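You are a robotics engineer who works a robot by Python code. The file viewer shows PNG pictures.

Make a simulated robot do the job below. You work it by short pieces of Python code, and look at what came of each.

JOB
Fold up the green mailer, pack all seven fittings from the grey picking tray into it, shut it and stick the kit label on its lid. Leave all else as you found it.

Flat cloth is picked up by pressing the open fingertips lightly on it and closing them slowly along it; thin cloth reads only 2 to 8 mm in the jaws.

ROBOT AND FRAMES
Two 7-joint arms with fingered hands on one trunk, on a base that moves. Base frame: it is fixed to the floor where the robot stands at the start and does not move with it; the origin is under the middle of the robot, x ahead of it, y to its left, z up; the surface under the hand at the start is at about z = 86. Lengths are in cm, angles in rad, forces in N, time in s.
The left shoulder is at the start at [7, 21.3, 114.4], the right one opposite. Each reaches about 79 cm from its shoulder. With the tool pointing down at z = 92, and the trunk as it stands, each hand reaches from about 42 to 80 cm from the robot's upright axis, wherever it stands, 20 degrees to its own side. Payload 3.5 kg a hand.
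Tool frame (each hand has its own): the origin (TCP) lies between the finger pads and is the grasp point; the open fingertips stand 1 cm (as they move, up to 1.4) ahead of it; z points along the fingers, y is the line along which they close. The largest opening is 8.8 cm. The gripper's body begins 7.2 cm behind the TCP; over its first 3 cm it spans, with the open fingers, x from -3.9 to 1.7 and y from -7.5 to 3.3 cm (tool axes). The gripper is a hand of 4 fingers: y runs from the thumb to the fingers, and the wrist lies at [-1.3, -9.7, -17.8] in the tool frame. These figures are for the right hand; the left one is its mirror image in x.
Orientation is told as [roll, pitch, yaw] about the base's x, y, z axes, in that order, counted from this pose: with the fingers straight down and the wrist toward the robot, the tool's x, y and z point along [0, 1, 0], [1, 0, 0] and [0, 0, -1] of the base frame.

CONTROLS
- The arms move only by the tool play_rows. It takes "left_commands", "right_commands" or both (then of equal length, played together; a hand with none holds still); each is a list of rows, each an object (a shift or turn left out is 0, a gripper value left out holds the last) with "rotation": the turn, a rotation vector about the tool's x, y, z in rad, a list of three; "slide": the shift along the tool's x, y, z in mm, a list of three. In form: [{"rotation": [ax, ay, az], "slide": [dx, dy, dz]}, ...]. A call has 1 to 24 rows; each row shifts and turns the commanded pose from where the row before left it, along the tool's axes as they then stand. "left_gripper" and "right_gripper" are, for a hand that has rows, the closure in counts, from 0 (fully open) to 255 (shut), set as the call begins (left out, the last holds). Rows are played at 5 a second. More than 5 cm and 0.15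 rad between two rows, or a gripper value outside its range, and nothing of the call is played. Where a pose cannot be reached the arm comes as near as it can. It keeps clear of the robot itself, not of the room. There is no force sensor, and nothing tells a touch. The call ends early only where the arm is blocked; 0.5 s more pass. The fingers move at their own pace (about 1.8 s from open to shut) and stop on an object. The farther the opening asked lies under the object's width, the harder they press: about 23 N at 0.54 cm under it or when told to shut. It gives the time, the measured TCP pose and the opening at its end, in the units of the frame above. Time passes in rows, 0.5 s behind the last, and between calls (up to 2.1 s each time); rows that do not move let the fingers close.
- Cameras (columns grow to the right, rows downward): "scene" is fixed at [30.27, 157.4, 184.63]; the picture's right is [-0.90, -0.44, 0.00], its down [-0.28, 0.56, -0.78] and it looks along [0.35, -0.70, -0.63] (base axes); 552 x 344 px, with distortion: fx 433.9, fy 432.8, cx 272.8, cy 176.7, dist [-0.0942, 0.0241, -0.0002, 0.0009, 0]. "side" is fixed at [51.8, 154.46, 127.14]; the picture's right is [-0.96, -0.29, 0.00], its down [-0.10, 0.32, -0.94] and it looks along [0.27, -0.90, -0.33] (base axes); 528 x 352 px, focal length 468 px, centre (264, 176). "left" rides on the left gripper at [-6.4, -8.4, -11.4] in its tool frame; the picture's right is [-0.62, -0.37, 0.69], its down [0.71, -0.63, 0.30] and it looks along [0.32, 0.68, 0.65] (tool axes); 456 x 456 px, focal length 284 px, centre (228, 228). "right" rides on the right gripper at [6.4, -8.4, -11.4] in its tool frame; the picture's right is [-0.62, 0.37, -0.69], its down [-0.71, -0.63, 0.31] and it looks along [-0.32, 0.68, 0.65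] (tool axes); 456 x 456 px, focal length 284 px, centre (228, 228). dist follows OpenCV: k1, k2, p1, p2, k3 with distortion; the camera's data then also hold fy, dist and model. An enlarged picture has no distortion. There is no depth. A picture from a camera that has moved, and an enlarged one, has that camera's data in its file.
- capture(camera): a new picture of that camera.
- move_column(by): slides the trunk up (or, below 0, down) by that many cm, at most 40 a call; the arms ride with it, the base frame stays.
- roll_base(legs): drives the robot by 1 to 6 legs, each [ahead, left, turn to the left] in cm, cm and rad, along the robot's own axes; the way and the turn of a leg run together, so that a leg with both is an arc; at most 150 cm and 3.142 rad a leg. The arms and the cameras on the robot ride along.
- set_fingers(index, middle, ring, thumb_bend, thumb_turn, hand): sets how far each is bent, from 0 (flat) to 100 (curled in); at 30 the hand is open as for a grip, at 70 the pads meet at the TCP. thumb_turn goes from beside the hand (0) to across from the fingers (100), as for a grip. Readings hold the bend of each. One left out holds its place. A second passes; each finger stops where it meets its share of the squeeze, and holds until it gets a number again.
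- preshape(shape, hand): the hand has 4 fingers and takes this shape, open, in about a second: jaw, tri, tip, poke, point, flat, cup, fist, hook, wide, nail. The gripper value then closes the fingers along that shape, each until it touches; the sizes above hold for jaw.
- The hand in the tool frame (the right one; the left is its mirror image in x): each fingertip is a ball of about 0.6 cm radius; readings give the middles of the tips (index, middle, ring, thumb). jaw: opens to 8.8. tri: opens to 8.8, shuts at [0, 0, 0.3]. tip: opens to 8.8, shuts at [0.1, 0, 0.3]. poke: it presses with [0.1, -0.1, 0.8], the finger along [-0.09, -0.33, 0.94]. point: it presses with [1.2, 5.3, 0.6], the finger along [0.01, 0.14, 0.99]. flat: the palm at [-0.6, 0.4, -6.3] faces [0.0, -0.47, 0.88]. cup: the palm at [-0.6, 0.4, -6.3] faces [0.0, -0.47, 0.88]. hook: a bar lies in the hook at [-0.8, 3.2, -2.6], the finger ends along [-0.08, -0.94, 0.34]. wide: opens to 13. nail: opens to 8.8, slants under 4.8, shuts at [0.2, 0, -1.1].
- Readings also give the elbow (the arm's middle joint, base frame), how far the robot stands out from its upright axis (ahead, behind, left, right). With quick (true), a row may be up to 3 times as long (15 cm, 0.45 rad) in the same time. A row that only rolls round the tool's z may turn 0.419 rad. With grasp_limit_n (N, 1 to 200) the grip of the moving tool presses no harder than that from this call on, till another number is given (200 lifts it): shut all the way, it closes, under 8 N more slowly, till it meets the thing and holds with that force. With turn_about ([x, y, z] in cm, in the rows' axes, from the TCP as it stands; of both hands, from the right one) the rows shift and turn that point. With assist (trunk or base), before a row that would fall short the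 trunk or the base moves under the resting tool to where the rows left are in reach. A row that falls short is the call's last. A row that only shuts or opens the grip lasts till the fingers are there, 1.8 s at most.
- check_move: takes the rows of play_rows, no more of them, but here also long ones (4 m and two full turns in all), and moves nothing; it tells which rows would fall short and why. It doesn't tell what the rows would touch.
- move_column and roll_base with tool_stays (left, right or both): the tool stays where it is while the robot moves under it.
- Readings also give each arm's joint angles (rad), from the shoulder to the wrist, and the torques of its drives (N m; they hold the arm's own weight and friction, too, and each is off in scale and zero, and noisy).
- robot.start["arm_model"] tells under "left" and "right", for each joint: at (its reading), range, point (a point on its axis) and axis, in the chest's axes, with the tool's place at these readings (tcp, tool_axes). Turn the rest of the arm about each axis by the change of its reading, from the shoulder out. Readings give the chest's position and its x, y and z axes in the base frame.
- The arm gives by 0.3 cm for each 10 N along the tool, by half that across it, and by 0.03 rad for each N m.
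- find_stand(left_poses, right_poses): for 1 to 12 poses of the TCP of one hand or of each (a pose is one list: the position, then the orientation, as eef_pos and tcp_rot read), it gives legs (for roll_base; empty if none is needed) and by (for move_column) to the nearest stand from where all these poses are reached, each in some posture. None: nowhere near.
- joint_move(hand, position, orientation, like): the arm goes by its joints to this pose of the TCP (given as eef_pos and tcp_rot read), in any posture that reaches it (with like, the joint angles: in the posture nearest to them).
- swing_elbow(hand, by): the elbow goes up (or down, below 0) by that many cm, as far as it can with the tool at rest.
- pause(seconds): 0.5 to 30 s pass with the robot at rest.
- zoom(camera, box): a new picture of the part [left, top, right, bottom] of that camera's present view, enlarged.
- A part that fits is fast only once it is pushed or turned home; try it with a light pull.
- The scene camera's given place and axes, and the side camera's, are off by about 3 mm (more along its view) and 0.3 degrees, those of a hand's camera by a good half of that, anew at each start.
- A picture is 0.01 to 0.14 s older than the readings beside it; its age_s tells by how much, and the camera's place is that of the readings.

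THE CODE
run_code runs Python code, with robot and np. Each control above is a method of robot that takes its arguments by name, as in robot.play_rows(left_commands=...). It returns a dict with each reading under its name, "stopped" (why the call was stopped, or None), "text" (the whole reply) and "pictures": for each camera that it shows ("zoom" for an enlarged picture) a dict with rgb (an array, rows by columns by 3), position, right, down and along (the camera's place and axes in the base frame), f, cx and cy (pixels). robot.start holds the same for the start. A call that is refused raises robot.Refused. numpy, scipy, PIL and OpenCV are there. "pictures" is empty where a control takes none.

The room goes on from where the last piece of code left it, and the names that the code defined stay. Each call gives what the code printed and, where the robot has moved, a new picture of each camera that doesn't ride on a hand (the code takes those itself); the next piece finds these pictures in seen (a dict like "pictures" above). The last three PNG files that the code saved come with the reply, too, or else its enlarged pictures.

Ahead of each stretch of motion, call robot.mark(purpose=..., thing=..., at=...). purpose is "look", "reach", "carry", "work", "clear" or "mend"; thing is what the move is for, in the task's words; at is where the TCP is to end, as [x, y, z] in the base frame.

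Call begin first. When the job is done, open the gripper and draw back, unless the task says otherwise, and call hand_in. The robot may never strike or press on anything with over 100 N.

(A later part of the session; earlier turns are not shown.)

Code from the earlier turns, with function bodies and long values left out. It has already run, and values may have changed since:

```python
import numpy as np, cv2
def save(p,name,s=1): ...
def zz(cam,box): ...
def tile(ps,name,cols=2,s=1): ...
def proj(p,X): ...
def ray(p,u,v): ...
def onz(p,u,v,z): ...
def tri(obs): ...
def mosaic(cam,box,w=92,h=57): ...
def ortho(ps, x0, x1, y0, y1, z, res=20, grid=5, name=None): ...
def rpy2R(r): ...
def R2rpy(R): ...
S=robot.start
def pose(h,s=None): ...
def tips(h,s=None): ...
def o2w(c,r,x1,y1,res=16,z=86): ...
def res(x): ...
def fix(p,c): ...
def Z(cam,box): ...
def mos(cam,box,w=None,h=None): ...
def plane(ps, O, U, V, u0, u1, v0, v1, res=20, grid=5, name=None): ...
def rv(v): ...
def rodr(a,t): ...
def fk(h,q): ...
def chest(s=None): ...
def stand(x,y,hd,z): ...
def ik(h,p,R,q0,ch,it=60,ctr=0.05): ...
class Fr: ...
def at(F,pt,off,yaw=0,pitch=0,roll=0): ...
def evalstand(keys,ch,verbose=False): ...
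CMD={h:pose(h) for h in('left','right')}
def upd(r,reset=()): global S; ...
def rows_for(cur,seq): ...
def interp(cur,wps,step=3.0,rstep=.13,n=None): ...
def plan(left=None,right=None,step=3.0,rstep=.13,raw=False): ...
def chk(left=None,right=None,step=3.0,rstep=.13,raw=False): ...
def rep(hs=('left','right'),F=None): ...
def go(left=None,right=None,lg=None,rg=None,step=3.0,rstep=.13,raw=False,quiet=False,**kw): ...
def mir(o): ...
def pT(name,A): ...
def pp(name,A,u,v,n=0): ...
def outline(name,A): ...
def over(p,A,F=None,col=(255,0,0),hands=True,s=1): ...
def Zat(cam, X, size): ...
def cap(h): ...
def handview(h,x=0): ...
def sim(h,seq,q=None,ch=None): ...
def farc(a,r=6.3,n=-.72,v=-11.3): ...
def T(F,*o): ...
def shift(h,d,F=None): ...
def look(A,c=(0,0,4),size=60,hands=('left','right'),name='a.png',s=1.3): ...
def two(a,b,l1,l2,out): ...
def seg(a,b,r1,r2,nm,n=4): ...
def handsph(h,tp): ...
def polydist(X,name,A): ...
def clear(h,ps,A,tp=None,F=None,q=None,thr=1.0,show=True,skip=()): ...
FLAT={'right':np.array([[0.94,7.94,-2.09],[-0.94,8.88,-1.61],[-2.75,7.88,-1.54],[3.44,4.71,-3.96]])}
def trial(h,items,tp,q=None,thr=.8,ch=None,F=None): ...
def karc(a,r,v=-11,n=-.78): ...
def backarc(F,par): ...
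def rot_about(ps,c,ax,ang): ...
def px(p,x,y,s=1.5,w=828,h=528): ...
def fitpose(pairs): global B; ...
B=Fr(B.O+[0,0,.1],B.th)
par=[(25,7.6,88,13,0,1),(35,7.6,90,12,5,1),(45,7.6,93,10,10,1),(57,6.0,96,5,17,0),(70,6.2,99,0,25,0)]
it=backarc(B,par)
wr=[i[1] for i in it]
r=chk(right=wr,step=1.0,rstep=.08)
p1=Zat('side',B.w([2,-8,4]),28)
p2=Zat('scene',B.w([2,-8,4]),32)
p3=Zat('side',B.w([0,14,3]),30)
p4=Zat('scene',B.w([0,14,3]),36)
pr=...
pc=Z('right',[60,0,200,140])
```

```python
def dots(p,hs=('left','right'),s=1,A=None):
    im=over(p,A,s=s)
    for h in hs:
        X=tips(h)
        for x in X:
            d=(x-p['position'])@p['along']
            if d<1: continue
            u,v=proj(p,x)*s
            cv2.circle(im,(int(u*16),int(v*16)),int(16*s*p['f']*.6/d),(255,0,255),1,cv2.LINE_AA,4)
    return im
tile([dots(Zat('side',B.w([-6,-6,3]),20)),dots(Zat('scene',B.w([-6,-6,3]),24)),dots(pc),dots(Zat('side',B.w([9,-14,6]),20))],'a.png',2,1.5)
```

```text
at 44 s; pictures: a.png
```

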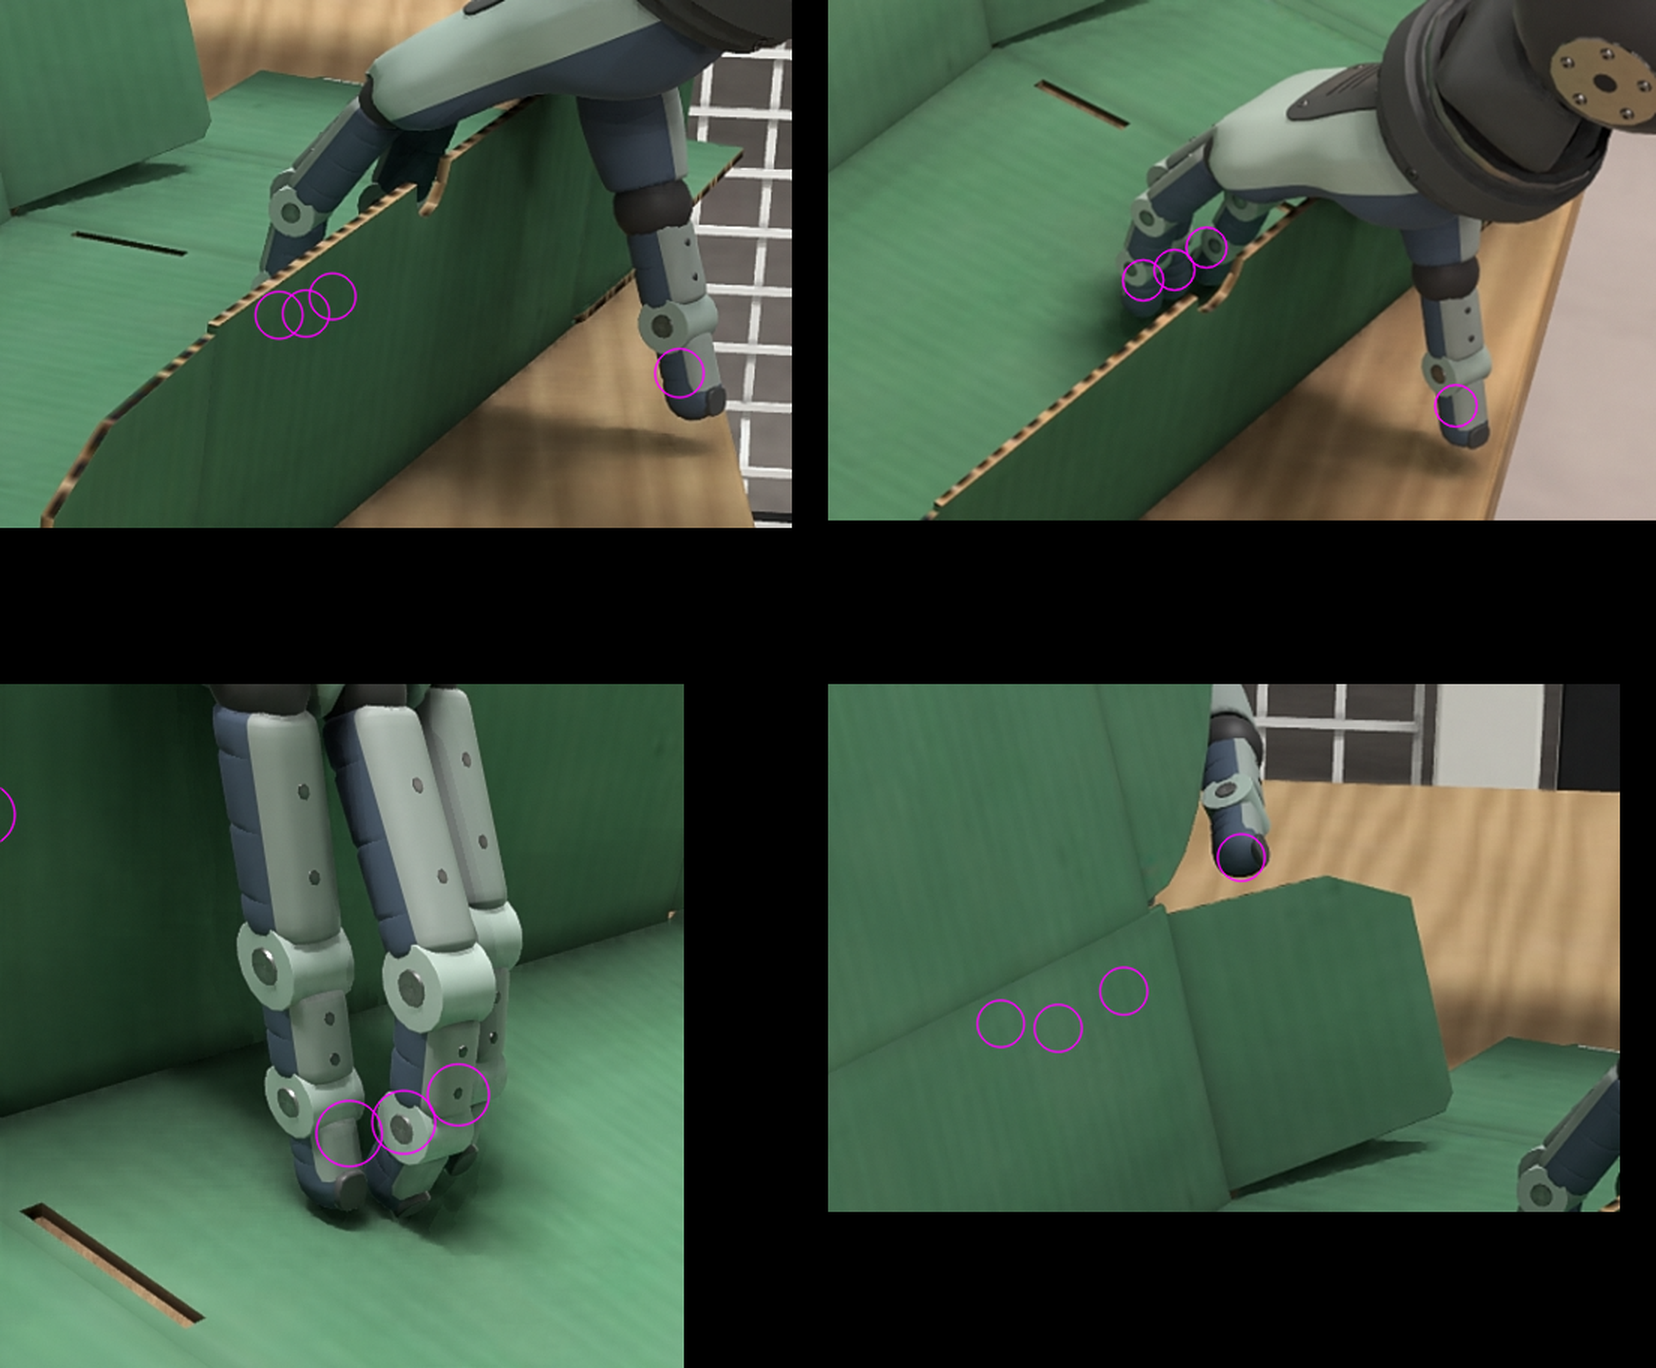

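```python
r=upd(robot.pause(seconds=.5));rep();print(S['left_joint torques'],S['right_joint torques'])
print(robot.capture(camera='left').keys())
```

```text
left tcp [59.26 42.92 87.31] box [-8.31 -6.7   1.03] err [0.14 0.18 0.72] rot [ 0.006 -0.03   0.01 ] w 8.72 
   tips [[-3.53, -7.65, 0.6], [-3.13, -6.34, 0.79], [-3.19, -4.88, 0.85], [-13.17, -6.29, 1.01]] q [1.997, 0.0, 0.571, 1.929, 0.318, 0.476, -0.363]
right tcp [74.94 24.85 89.59] box [ 11.62 -19.95   3.31] err [0.34 0.01 0.04] rot [ 0.018 -0.029 -0.024] w 0.0 
   tips [[10.75, -11.5, 6.63], [12.46, -10.96, 4.61], [14.39, -11.45, 4.3], [9.82, -15.41, 8.37]] q [1.412, 0.265, 0.764, 0.286, 0.136, -1.433, -1.485]
[10.34, -0.78, 1.82, 0.02, -0.82, -1.83, -0.11] [15.23, 0.87, 1.4, -1.29, -0.78, -1.0, -0.11]
dict_keys(['stopped', 'text', 'taken', 'pictures'])
at 45 s; pictures: scene, side
```

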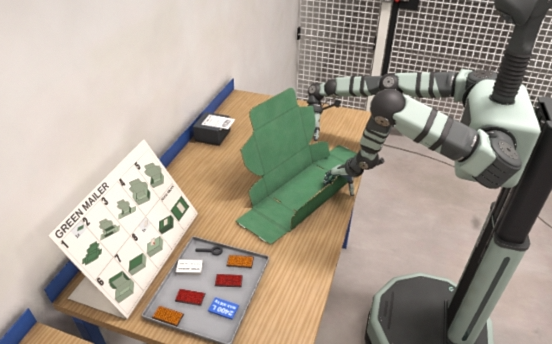

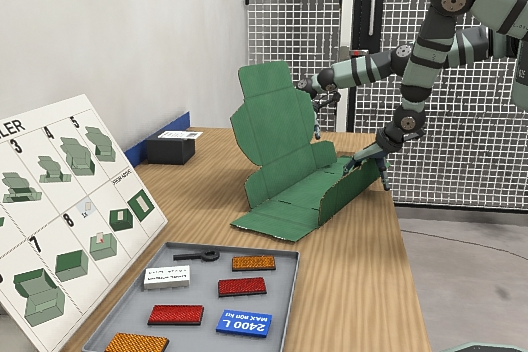

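```python
LOG=[]
_upd=upd
def upd(r,reset=()):
    LOG.append(r if not r.get('pictures') else {k:v for k,v in r.items() if k!='pictures'});return _upd(r,reset)
par=[(82,6.9,96,-2,27,0),(90,6.8,97,-4,28,0),(100,6.7,98,-5,27,0),(109,6.6,98,-5,25,0)]
it=backarc(B,par);wr=[i[1] for i in it]
trial('right',it,FLAT['right'])
r=chk(right=wr,step=.8,rstep=.06)
if 'short' not in r['text']:
    go(right=wr,step=.8,rstep=.06);rep(['left']);print(S['left_joint torques'],S['right_joint torques'])
    look({'F':86,'K':108,'Ker':25},(4,-3,10),62)
```

```text
82 ik 1.2/0.32 ['K:idxT 0.0', 'D:idx2 0.4', 'Wr:th2 -0.5']
90 ik 1.0/0.32 ['K:idxT 0.0', 'D:idxT 0.5', 'Wr:thT -0.6']
100 ik 0.0/0.31 ['K:idxT 0.0', 'D:idxT 0.6', 'Wr:thT -0.3']
109 ik 0.0/0.63 ['K:idxT 0.0', 'D:idxT 0.7', 'Wr:thT 0.1']
check 6 rows: right hand would fall short: row 2 (row 2: the arm would meet the robot's body; short by 0.8 cm and 0.017 rad; another posture of the arm reaches the last pose; with assist the robot looks for a place from which the rows are in reach)
right fingertips at the last pose, as now bent (base frame): [[72.6, 35.2, 93.3], [74.2, 35.3, 91.6], [76.1, 34.5, 91.2], [70.8, 31.7, 95.7]]
at 45 s; pictures: scene, side
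```

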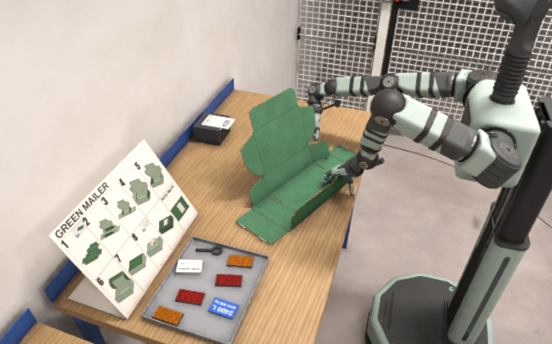

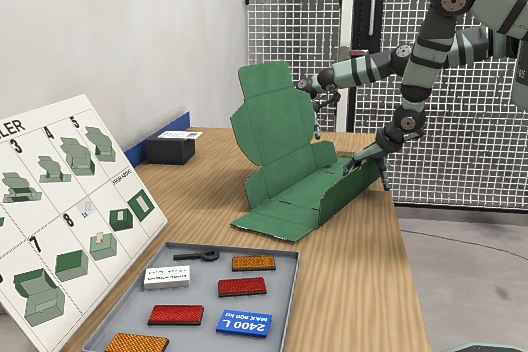

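```python
par=[(82,6.9,95,0,24,0),(90,6.8,95,0,24,0),(100,6.7,96,-2,25,0),(109,6.6,98,-4,25,0)]
it=backarc(B,par);wr=[i[1] for i in it]
trial('right',it,FLAT['right'])
r=chk(right=wr,step=.8,rstep=.06)
if 'short' not in r['text']:
    go(right=wr,step=.8,rstep=.06);rep(['left']);print(S['left_joint torques'],S['right_joint torques'])
    look({'F':86,'K':108,'Ker':25},(4,-3,10),62)
```

```text
82 ik 0.0/0.40 ['K:idxT 0.0', 'D:idx2 0.4', 'Wr:th2 -0.2']
90 ik 0.0/0.59 ['K:idxT 0.0', 'D:idx2 0.5', 'Wr:th2 -0.6']
100 ik 0.0/0.63 ['K:idxT 0.0', 'D:idxT 0.6', 'Wr:thT -0.6']
109 ik 0.0/0.64 ['K:idxT 0.0', 'D:idxT 0.7', 'Wr:thT 0.0']
check 6 rows: every row is in reach
right fingertips at the last pose, as now bent (base frame): [[72.6, 35.2, 93.3], [74.2, 35.3, 91.6], [76.1, 34.5, 91.2], [70.8, 31.7, 95.6]]
right tcp [72.14 26.51 91.07] box [  8.47 -19.09   4.79] err [ 0.36 -0.13  0.08] rot [ 0.022 -0.029 -0.035] w 0.0 
   tips [[7.75, -10.95, 6.58], [8.76, -10.01, 5.54], [10.72, -10.4, 5.27], [6.11, -14.39, 9.54]] q [1.635, 0.363, 0.726, 0.771, 0.295, -1.196, -1.573]
left tcp [59.32 42.72 87.36] box [-8.2  -6.88  1.08] err [ 0.25 -0.    0.77] rot [ 0.004 -0.034  0.007] w 8.56 
   tips [[-3.42, -7.84, 0.67], [-3.44, -6.35, 0.65], [-3.08, -5.07, 0.91], [-13.05, -6.46, 1.04]] q [1.997, 0.0, 0.572, 1.929, 0.314, 0.475, -0.367]
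[10.37, -0.27, 1.38, 1.45, -0.01, -2.13, -0.07] [14.98, -2.82, 4.44, 1.53, -1.08, -1.68, -0.05]
at 47 s; pictures: scene, side, a.png
```

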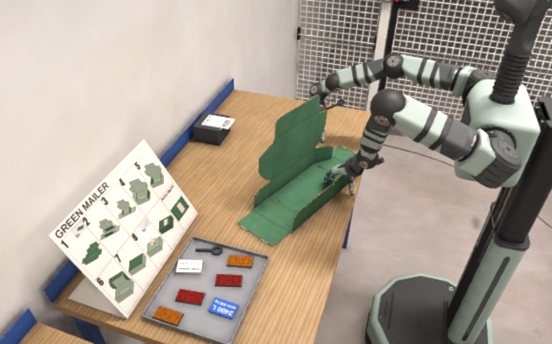

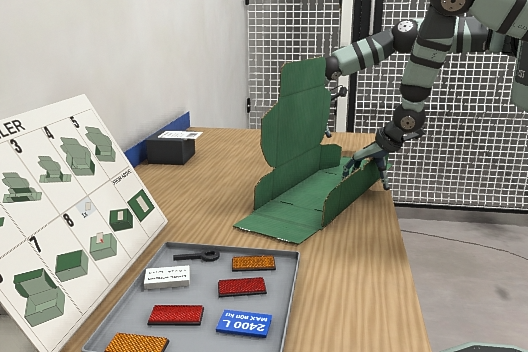

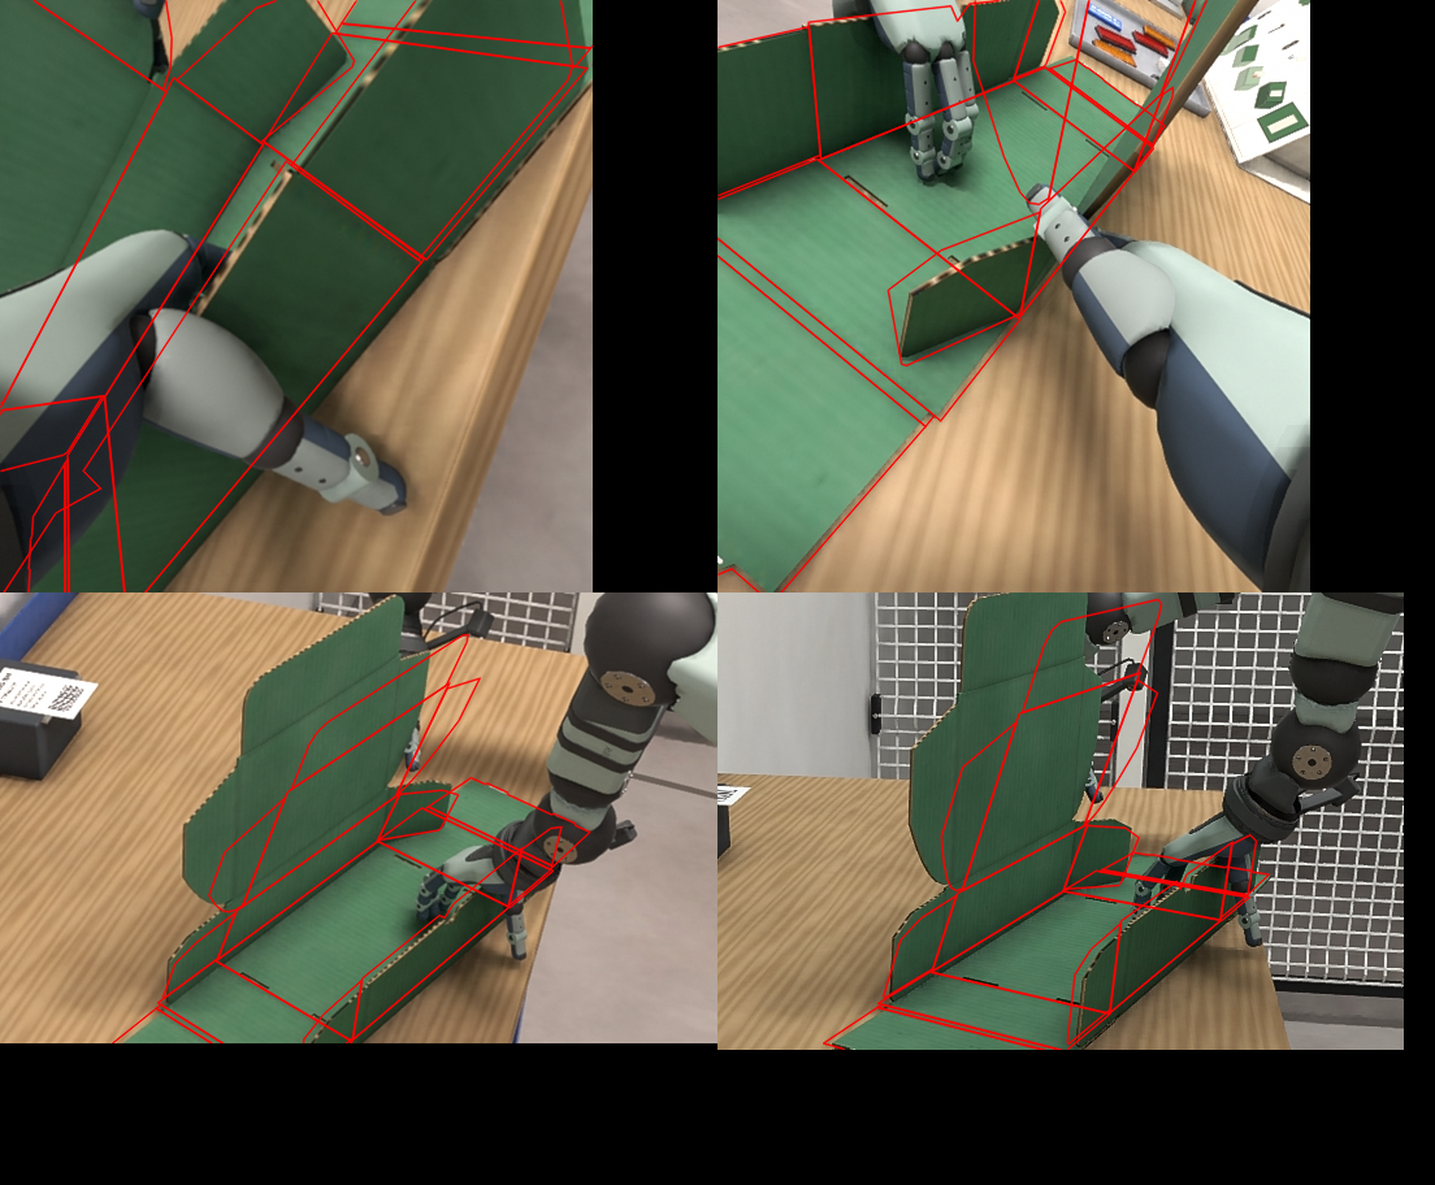

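```python
par=[(117,6.6,98,-5,24,0),(125,6.6,98,-5,22,0),(131,6.6,98,-5,20,0)]
it=backarc(B,par);wr=[i[1] for i in it]
r=chk(right=wr,step=.6,rstep=.06)
if 'short' not in r['text']:
    go(right=wr,step=.6,rstep=.06);rep(['left']);print(S['left_joint torques'],S['right_joint torques'])
    look({'F':86,'K':120,'Ker':15},(2,-3,10),56)
```

```text
check 4 rows: every row is in reach
right fingertips at the last pose, as now bent (base frame): [[70.7, 35.4, 91.6], [72.1, 36.0, 90.6], [74.0, 35.1, 90.5], [68.1, 32.4, 94.4]]
right tcp [70.64 26.84 90.68] box [  6.94 -19.17   4.4 ] err [ 0.95 -0.22  0.53] rot [ 0.048 -0.022 -0.069] w 0.0 
   tips [[6.33, -10.59, 6.79], [7.44, -10.12, 5.35], [9.39, -10.56, 5.23], [4.62, -14.38, 9.11]] q [1.747, 0.459, 0.663, 1.079, 0.161, -0.949, -1.478]
left tcp [59.17 42.79 87.72] box [-8.36 -6.85  1.44] err [0.09 0.03 1.13] rot [ 0.006 -0.047  0.008] w 8.6 
   tips [[-3.58, -7.81, 1.1], [-3.6, -6.32, 1.07], [-3.24, -5.04, 1.34], [-13.22, -6.43, 1.34]] q [2.009, 0.007, 0.572, 1.943, 0.312, 0.489, -0.367]
[6.14, -0.62, 0.61, 1.28, -0.12, -2.75, -0.11] [7.87, -8.03, 4.66, 7.46, -1.39, -2.77, -0.48]
at 48 s; pictures: scene, side, a.png
```

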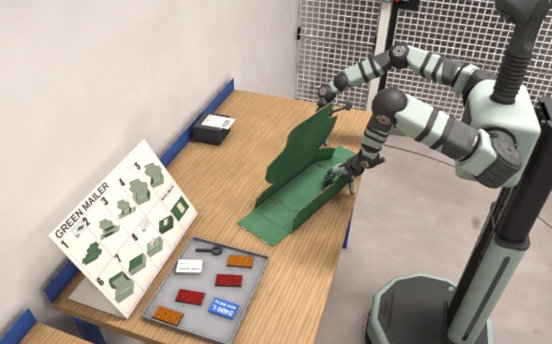

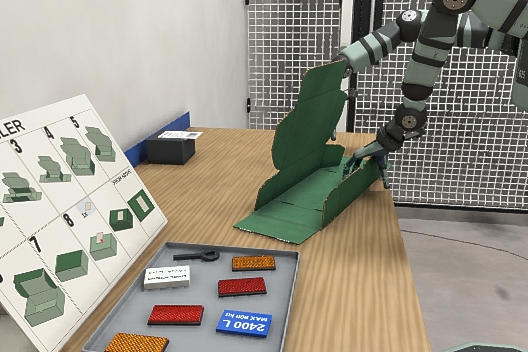

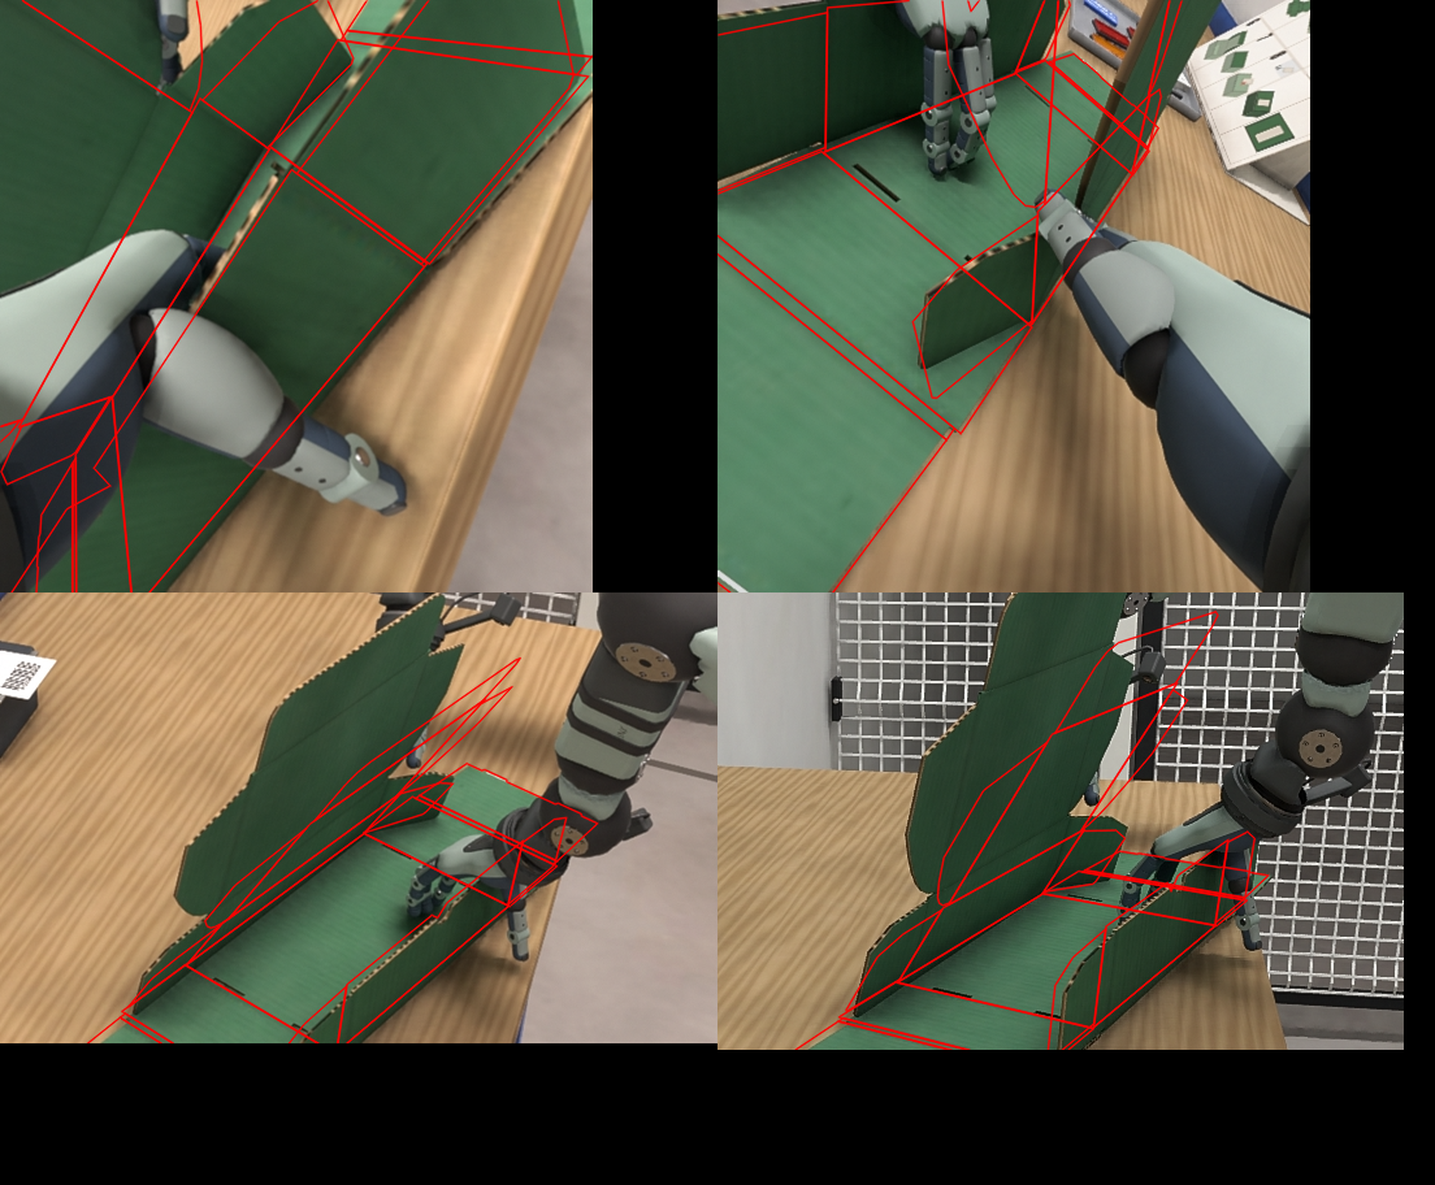

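```python
robot.mark(purpose='mend',thing='green mailer back ear',at=[float(v) for v in B.w([12,-24,6])])
par=[(110,6.8,97,-3,22,0),(90,6.9,93,0,20,0),(72,6.9,90,0,15,0)]
wr=[i[1] for i in backarc(B,par)]+[at(B,[12.5,-13,7],FLAT['right'][0],88,0,12)]
r=chk(right=wr,step=1.5,rstep=.1)
if 'short' not in r['text']:
    go(right=wr,step=1.5,rstep=.1);rep(['left'])
    look({'F':86,'K':75,'Ker':20},(6,-3,10),56)
```

```text
check 6 rows: every row is in reach
right fingertips at the last pose, as now bent (base frame): [[78.1, 31.5, 93.8], [79.5, 31.4, 92.6], [81.1, 30.3, 92.6], [74.7, 28.7, 95.6]]
right tcp [75.56 23.29 90.94] box [ 12.63 -21.28   4.66] err [-0.08 -0.33 -0.1 ] rot [ 0.019 -0.025 -0.01 ] w 0.0 
   tips [[12.39, -13.14, 7.07], [14.22, -12.46, 6.29], [16.09, -13.17, 6.4], [10.1, -16.57, 9.24]] q [1.731, 0.538, 0.675, 1.014, 0.105, -0.853, -1.487]
left tcp [59.15 42.75 87.28] box [-8.37 -6.9   1.  ] err [ 0.08 -0.02  0.69] rot [ 0.003 -0.031  0.006] w 8.71 
   tips [[-3.6, -7.86, 0.58], [-3.05, -6.41, 0.53], [-3.25, -5.09, 0.81], [-13.22, -6.47, 0.98]] q [2.0, 0.002, 0.572, 1.93, 0.312, 0.469, -0.368]
at 51 s; pictures: scene, side, a.png
```

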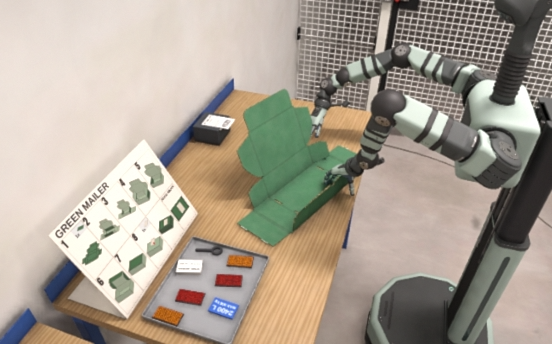

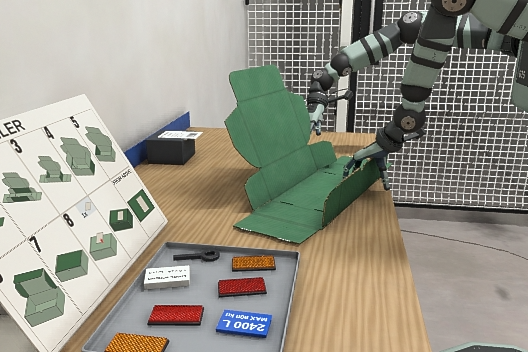

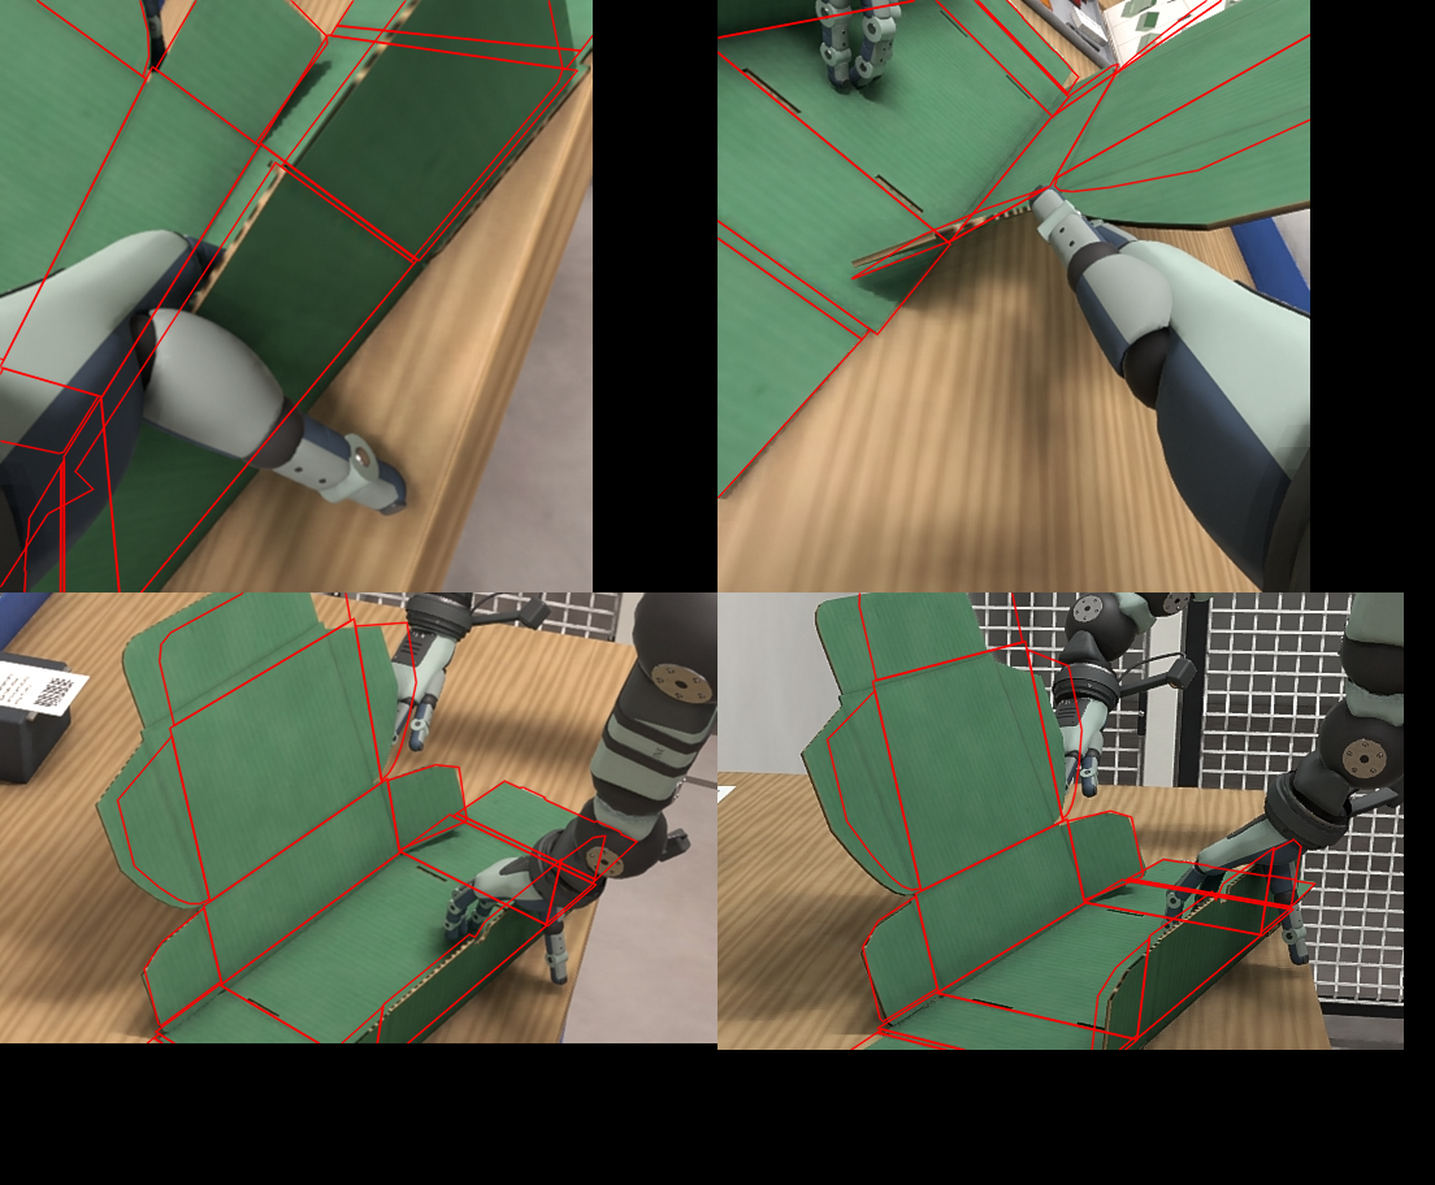

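```python
CMD['right']=pose('right')
def earpt(name,A,r,d,n):
    sg=1 if name[-1]=='l' else -1;su=1 if name[0]=='K' else -1
    return pp(name,A,su*(8.2+r),sg*(12.55+d),n)
rg=FLAT['right'][2]
wr=[at(B,[14.5,-22.5,5.5],rg,85,0,5),at(B,[7,-23,5],rg,80,0,0),at(B,[4.8,-21,4.8],rg,78,0,0)]
wr+=[at(B,earpt('Ker',{'K':74,'Ker':a},4.2,6.3,n),rg,78,0,0) for a,n in[(22,1.4),(22,.65),(8,.65),(-5,.65),(-17,.65)]]
trial('right',[(str(i),w,{'F':84,'K':74,'D':-8,'Ker':22 if i<5 else [8,-5,-17][i-5]}) for i,w in enumerate(wr)],FLAT['right'])
r=chk(right=wr,step=2)
if 'short' not in r['text']:
    go(right=wr[:4],step=2.5,quiet=True);go(right=wr[4:],step=1)
    look({'F':84,'K':74,'D':-8,'Ker':-17},(6,-8,6),46,hands=('right',),name='b.png')
    out=[at(B,B.l(wr[-1][0]+wr[-1][1]@rg)+[-1.8,-2,0],rg,78,0,0),at(B,B.l(wr[-1][0]+wr[-1][1]@rg)+[-1.8,-4.8,.5],rg,80,0,0)]
    go(right=out,step=1.5)
    look({'F':84,'K':74,'D':-8,'Ker':0},(6,-8,6),46,hands=('right',))
```

```text
0 ik 0.0/1.04 []
1 ik 0.0/0.66 []
2 ik 0.0/0.56 []
3 ik 0.0/0.62 []
4 ik 0.0/0.65 ['Ker:ringT 0.1']
5 ik 0.0/0.71 ['Ker:ringT 0.1']
6 ik 0.0/0.77 ['Ker:ringT 0.0']
7 ik 0.0/0.84 ['Ker:ringT 0.1']
check 15 rows: every row is in reach
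right fingertips at the last pose, as now bent (base frame): [[71.0, 28.3, 90.6], [73.0, 28.1, 90.1], [74.4, 26.7, 90.5], [67.2, 26.5, 92.4]]
right tcp [68.07 20.62 88.32] box [  6.12 -25.85   2.04] err [-0.08  0.05 -0.12] rot [ 0.002  0.004 -0.001] w 0.0 
   tips [[6.91, -17.72, 4.16], [8.88, -17.32, 3.7], [10.48, -18.49, 4.08], [3.76, -20.5, 5.97]] q [1.918, 0.819, 0.576, 1.684, 0.162, -0.206, -1.576]
right tcp [65.29 16.31 88.94] box [  4.59 -30.75   2.66] err [-0.07  0.1  -0.  ] rot [ 0.004  0.002 -0.007] w 0.0 
   tips [[5.14, -22.6, 4.81], [7.09, -22.14, 4.34], [8.83, -23.22, 4.67], [2.07, -25.47, 6.6]] q [2.032, 0.969, 0.487, 1.784, 0.197, -0.244, -1.7]
at 56 s; pictures: scene, side, b.png, a.png
```

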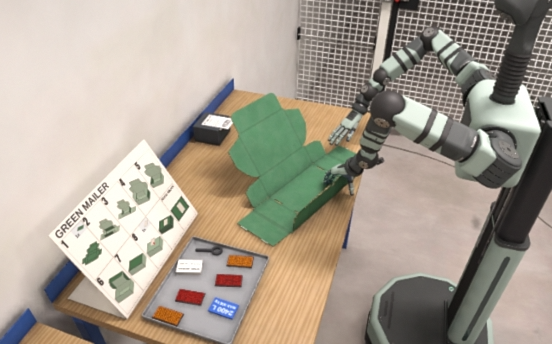

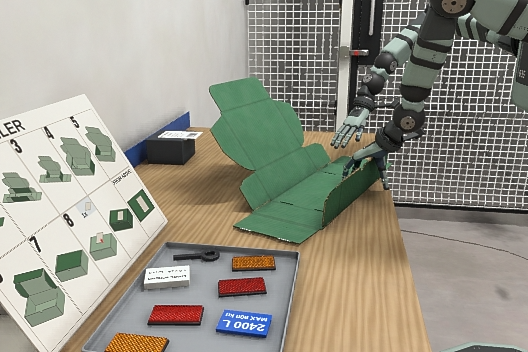

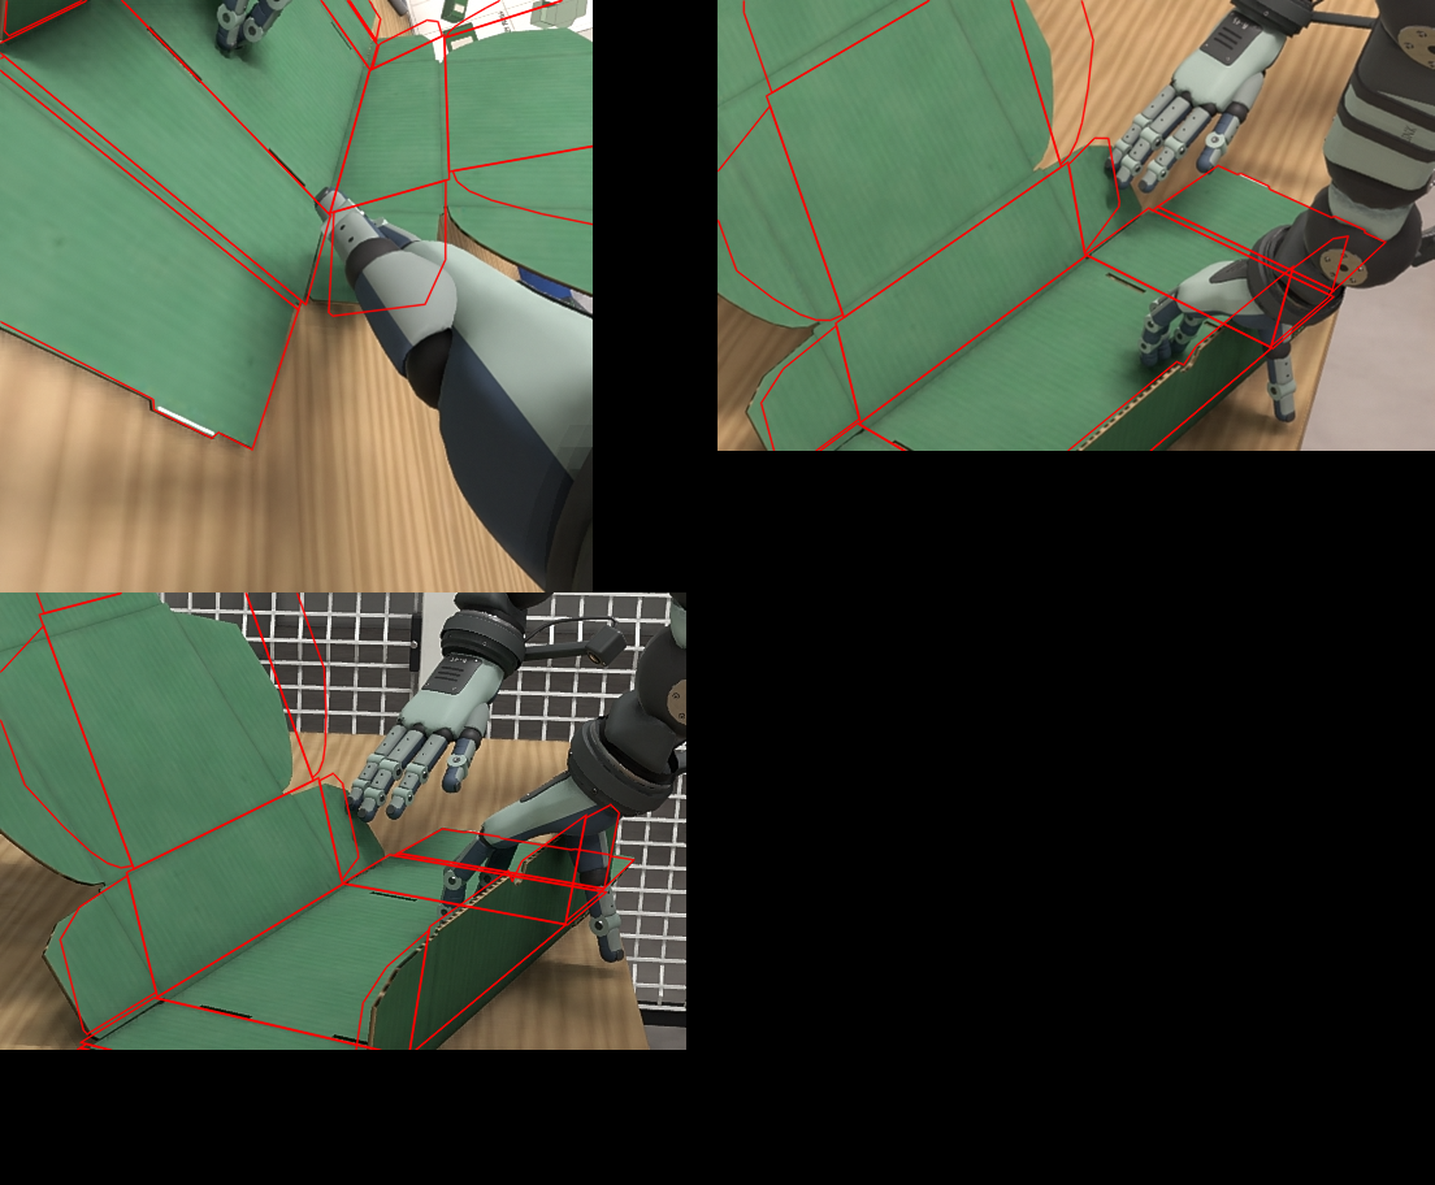

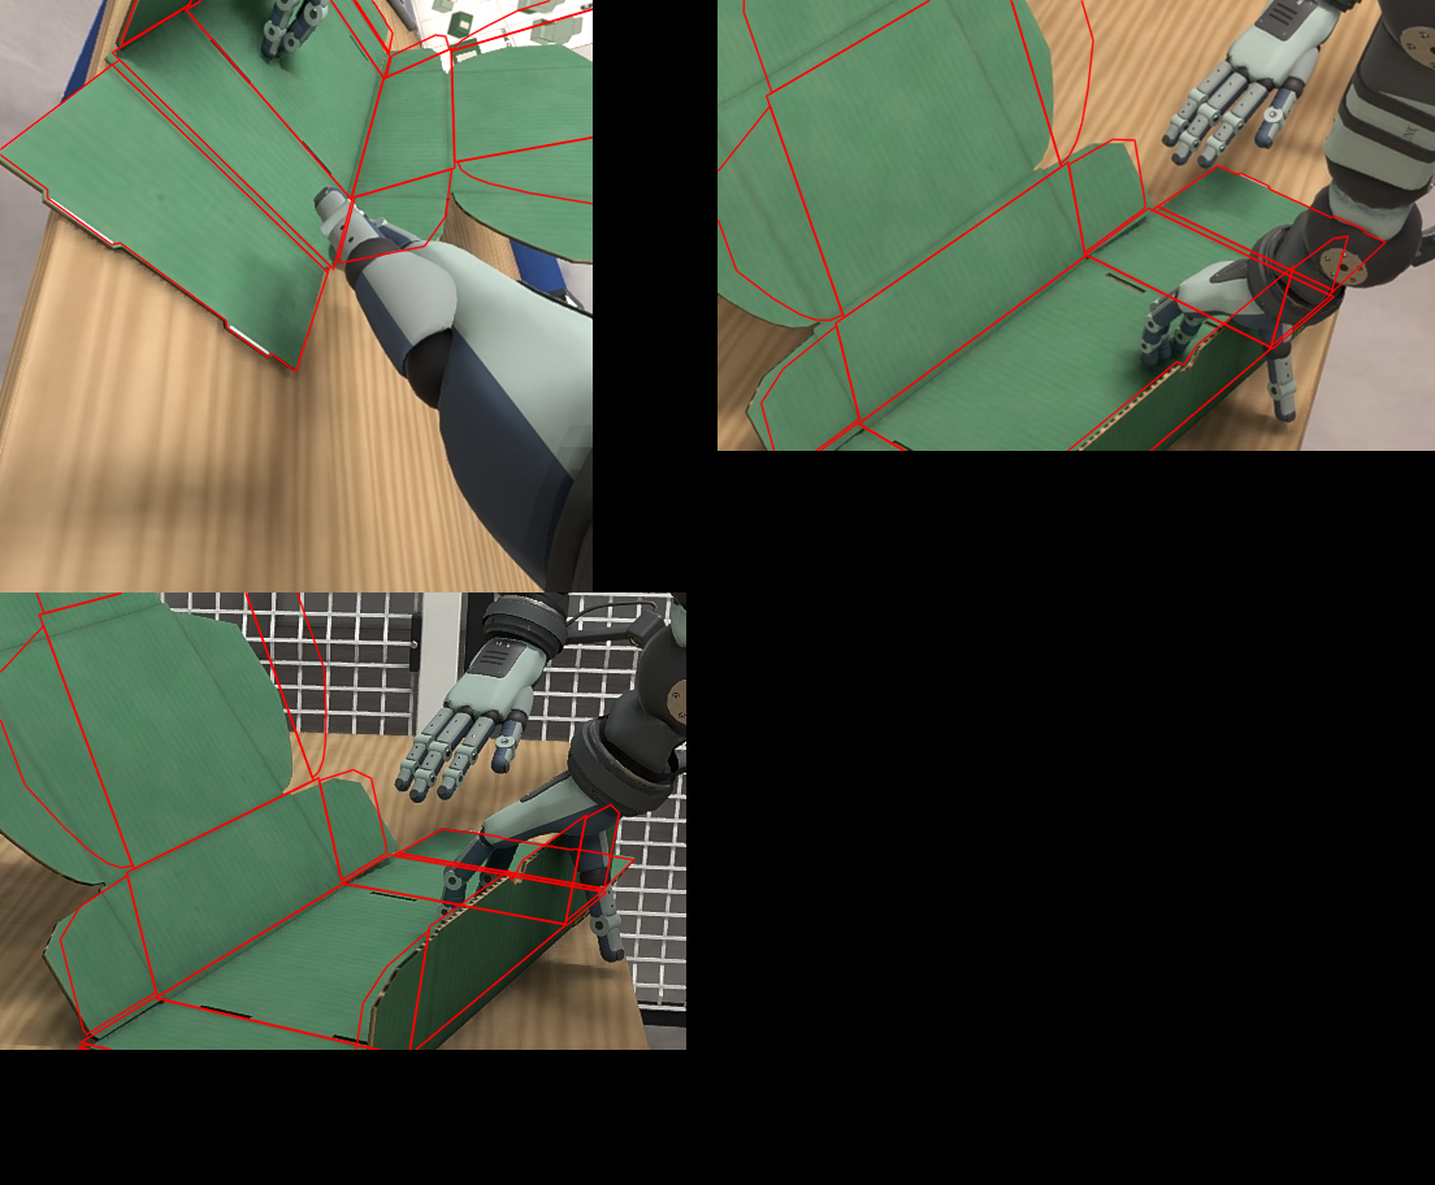

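```python
p1=Zat('side',B.w([9,-14,5]),24);p2=Zat('scene',B.w([9,-14,5]),28)
tile([p1,p2,Z('right',[190,90,400,300])],'a.png',2,1.5)
```

```text
at 56 s; pictures: a.png
```

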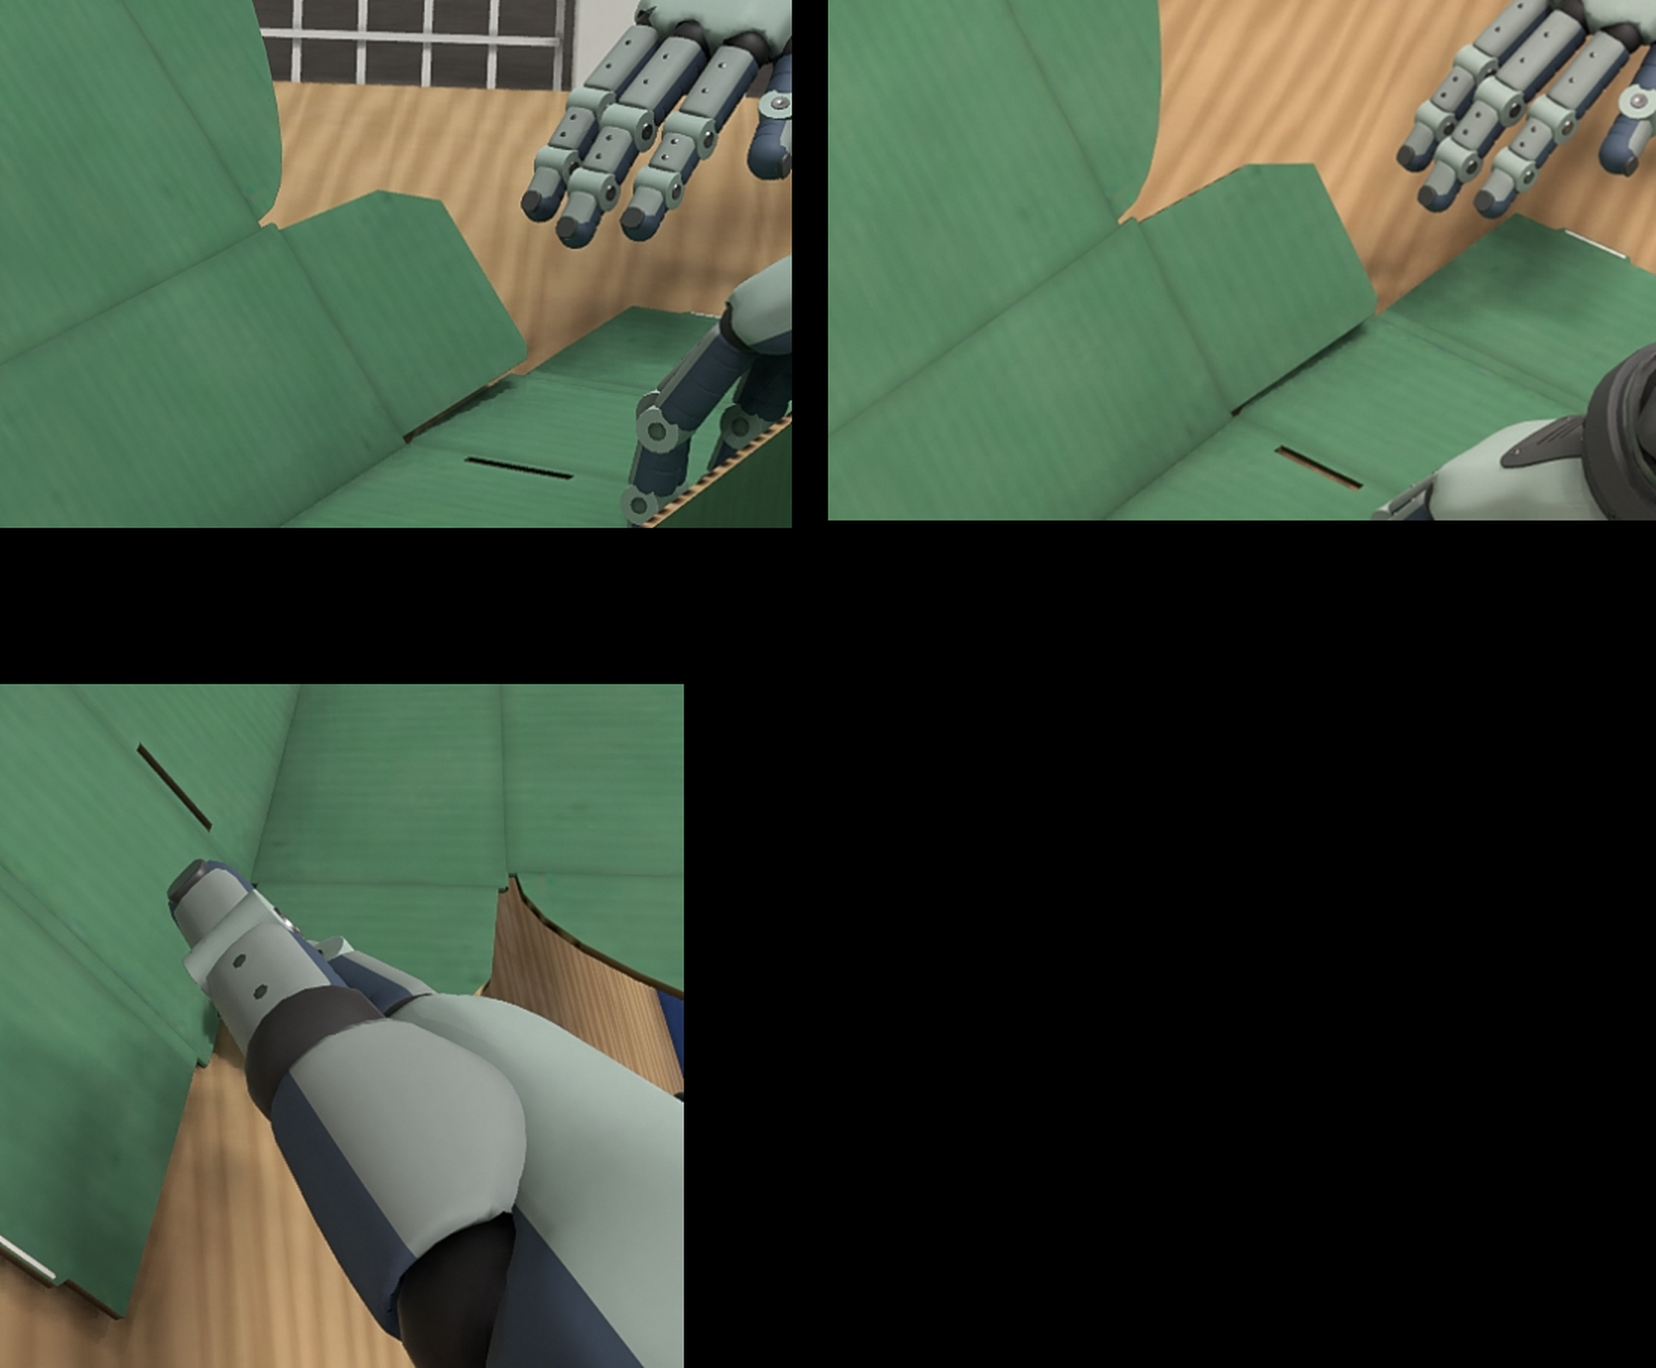

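```python
def px(p,x,y,s=1.5,w=828,h=684): return (p,(x%w)/s,(y%h)/s)
a=T(B,px(p1,276,225),px(p2,1135,219));b=T(B,px(p1,441,201),px(p2,1312,164));c=T(B,px(p1,406,440),px(p2,1234,413))
K=np.degrees(np.arctan2(a[2],a[0]-8.2));n=np.array([-np.sin(np.radians(K)),0,np.cos(np.radians(K))]);print(K,np.degrees(np.arcsin((b-[8.2,0,0])@n/7.7)))
```

```text
[ 12.36 -12.08   6.25] [0.03 0.03]
[ 10.48 -19.66   5.51] [0.04 0.04]
[  7.91 -12.37   0.1 ] [0.03 0.03]
56.376470900316065 8.601187287944592
at 56 s; pictures: none, as the robot has not moved
```

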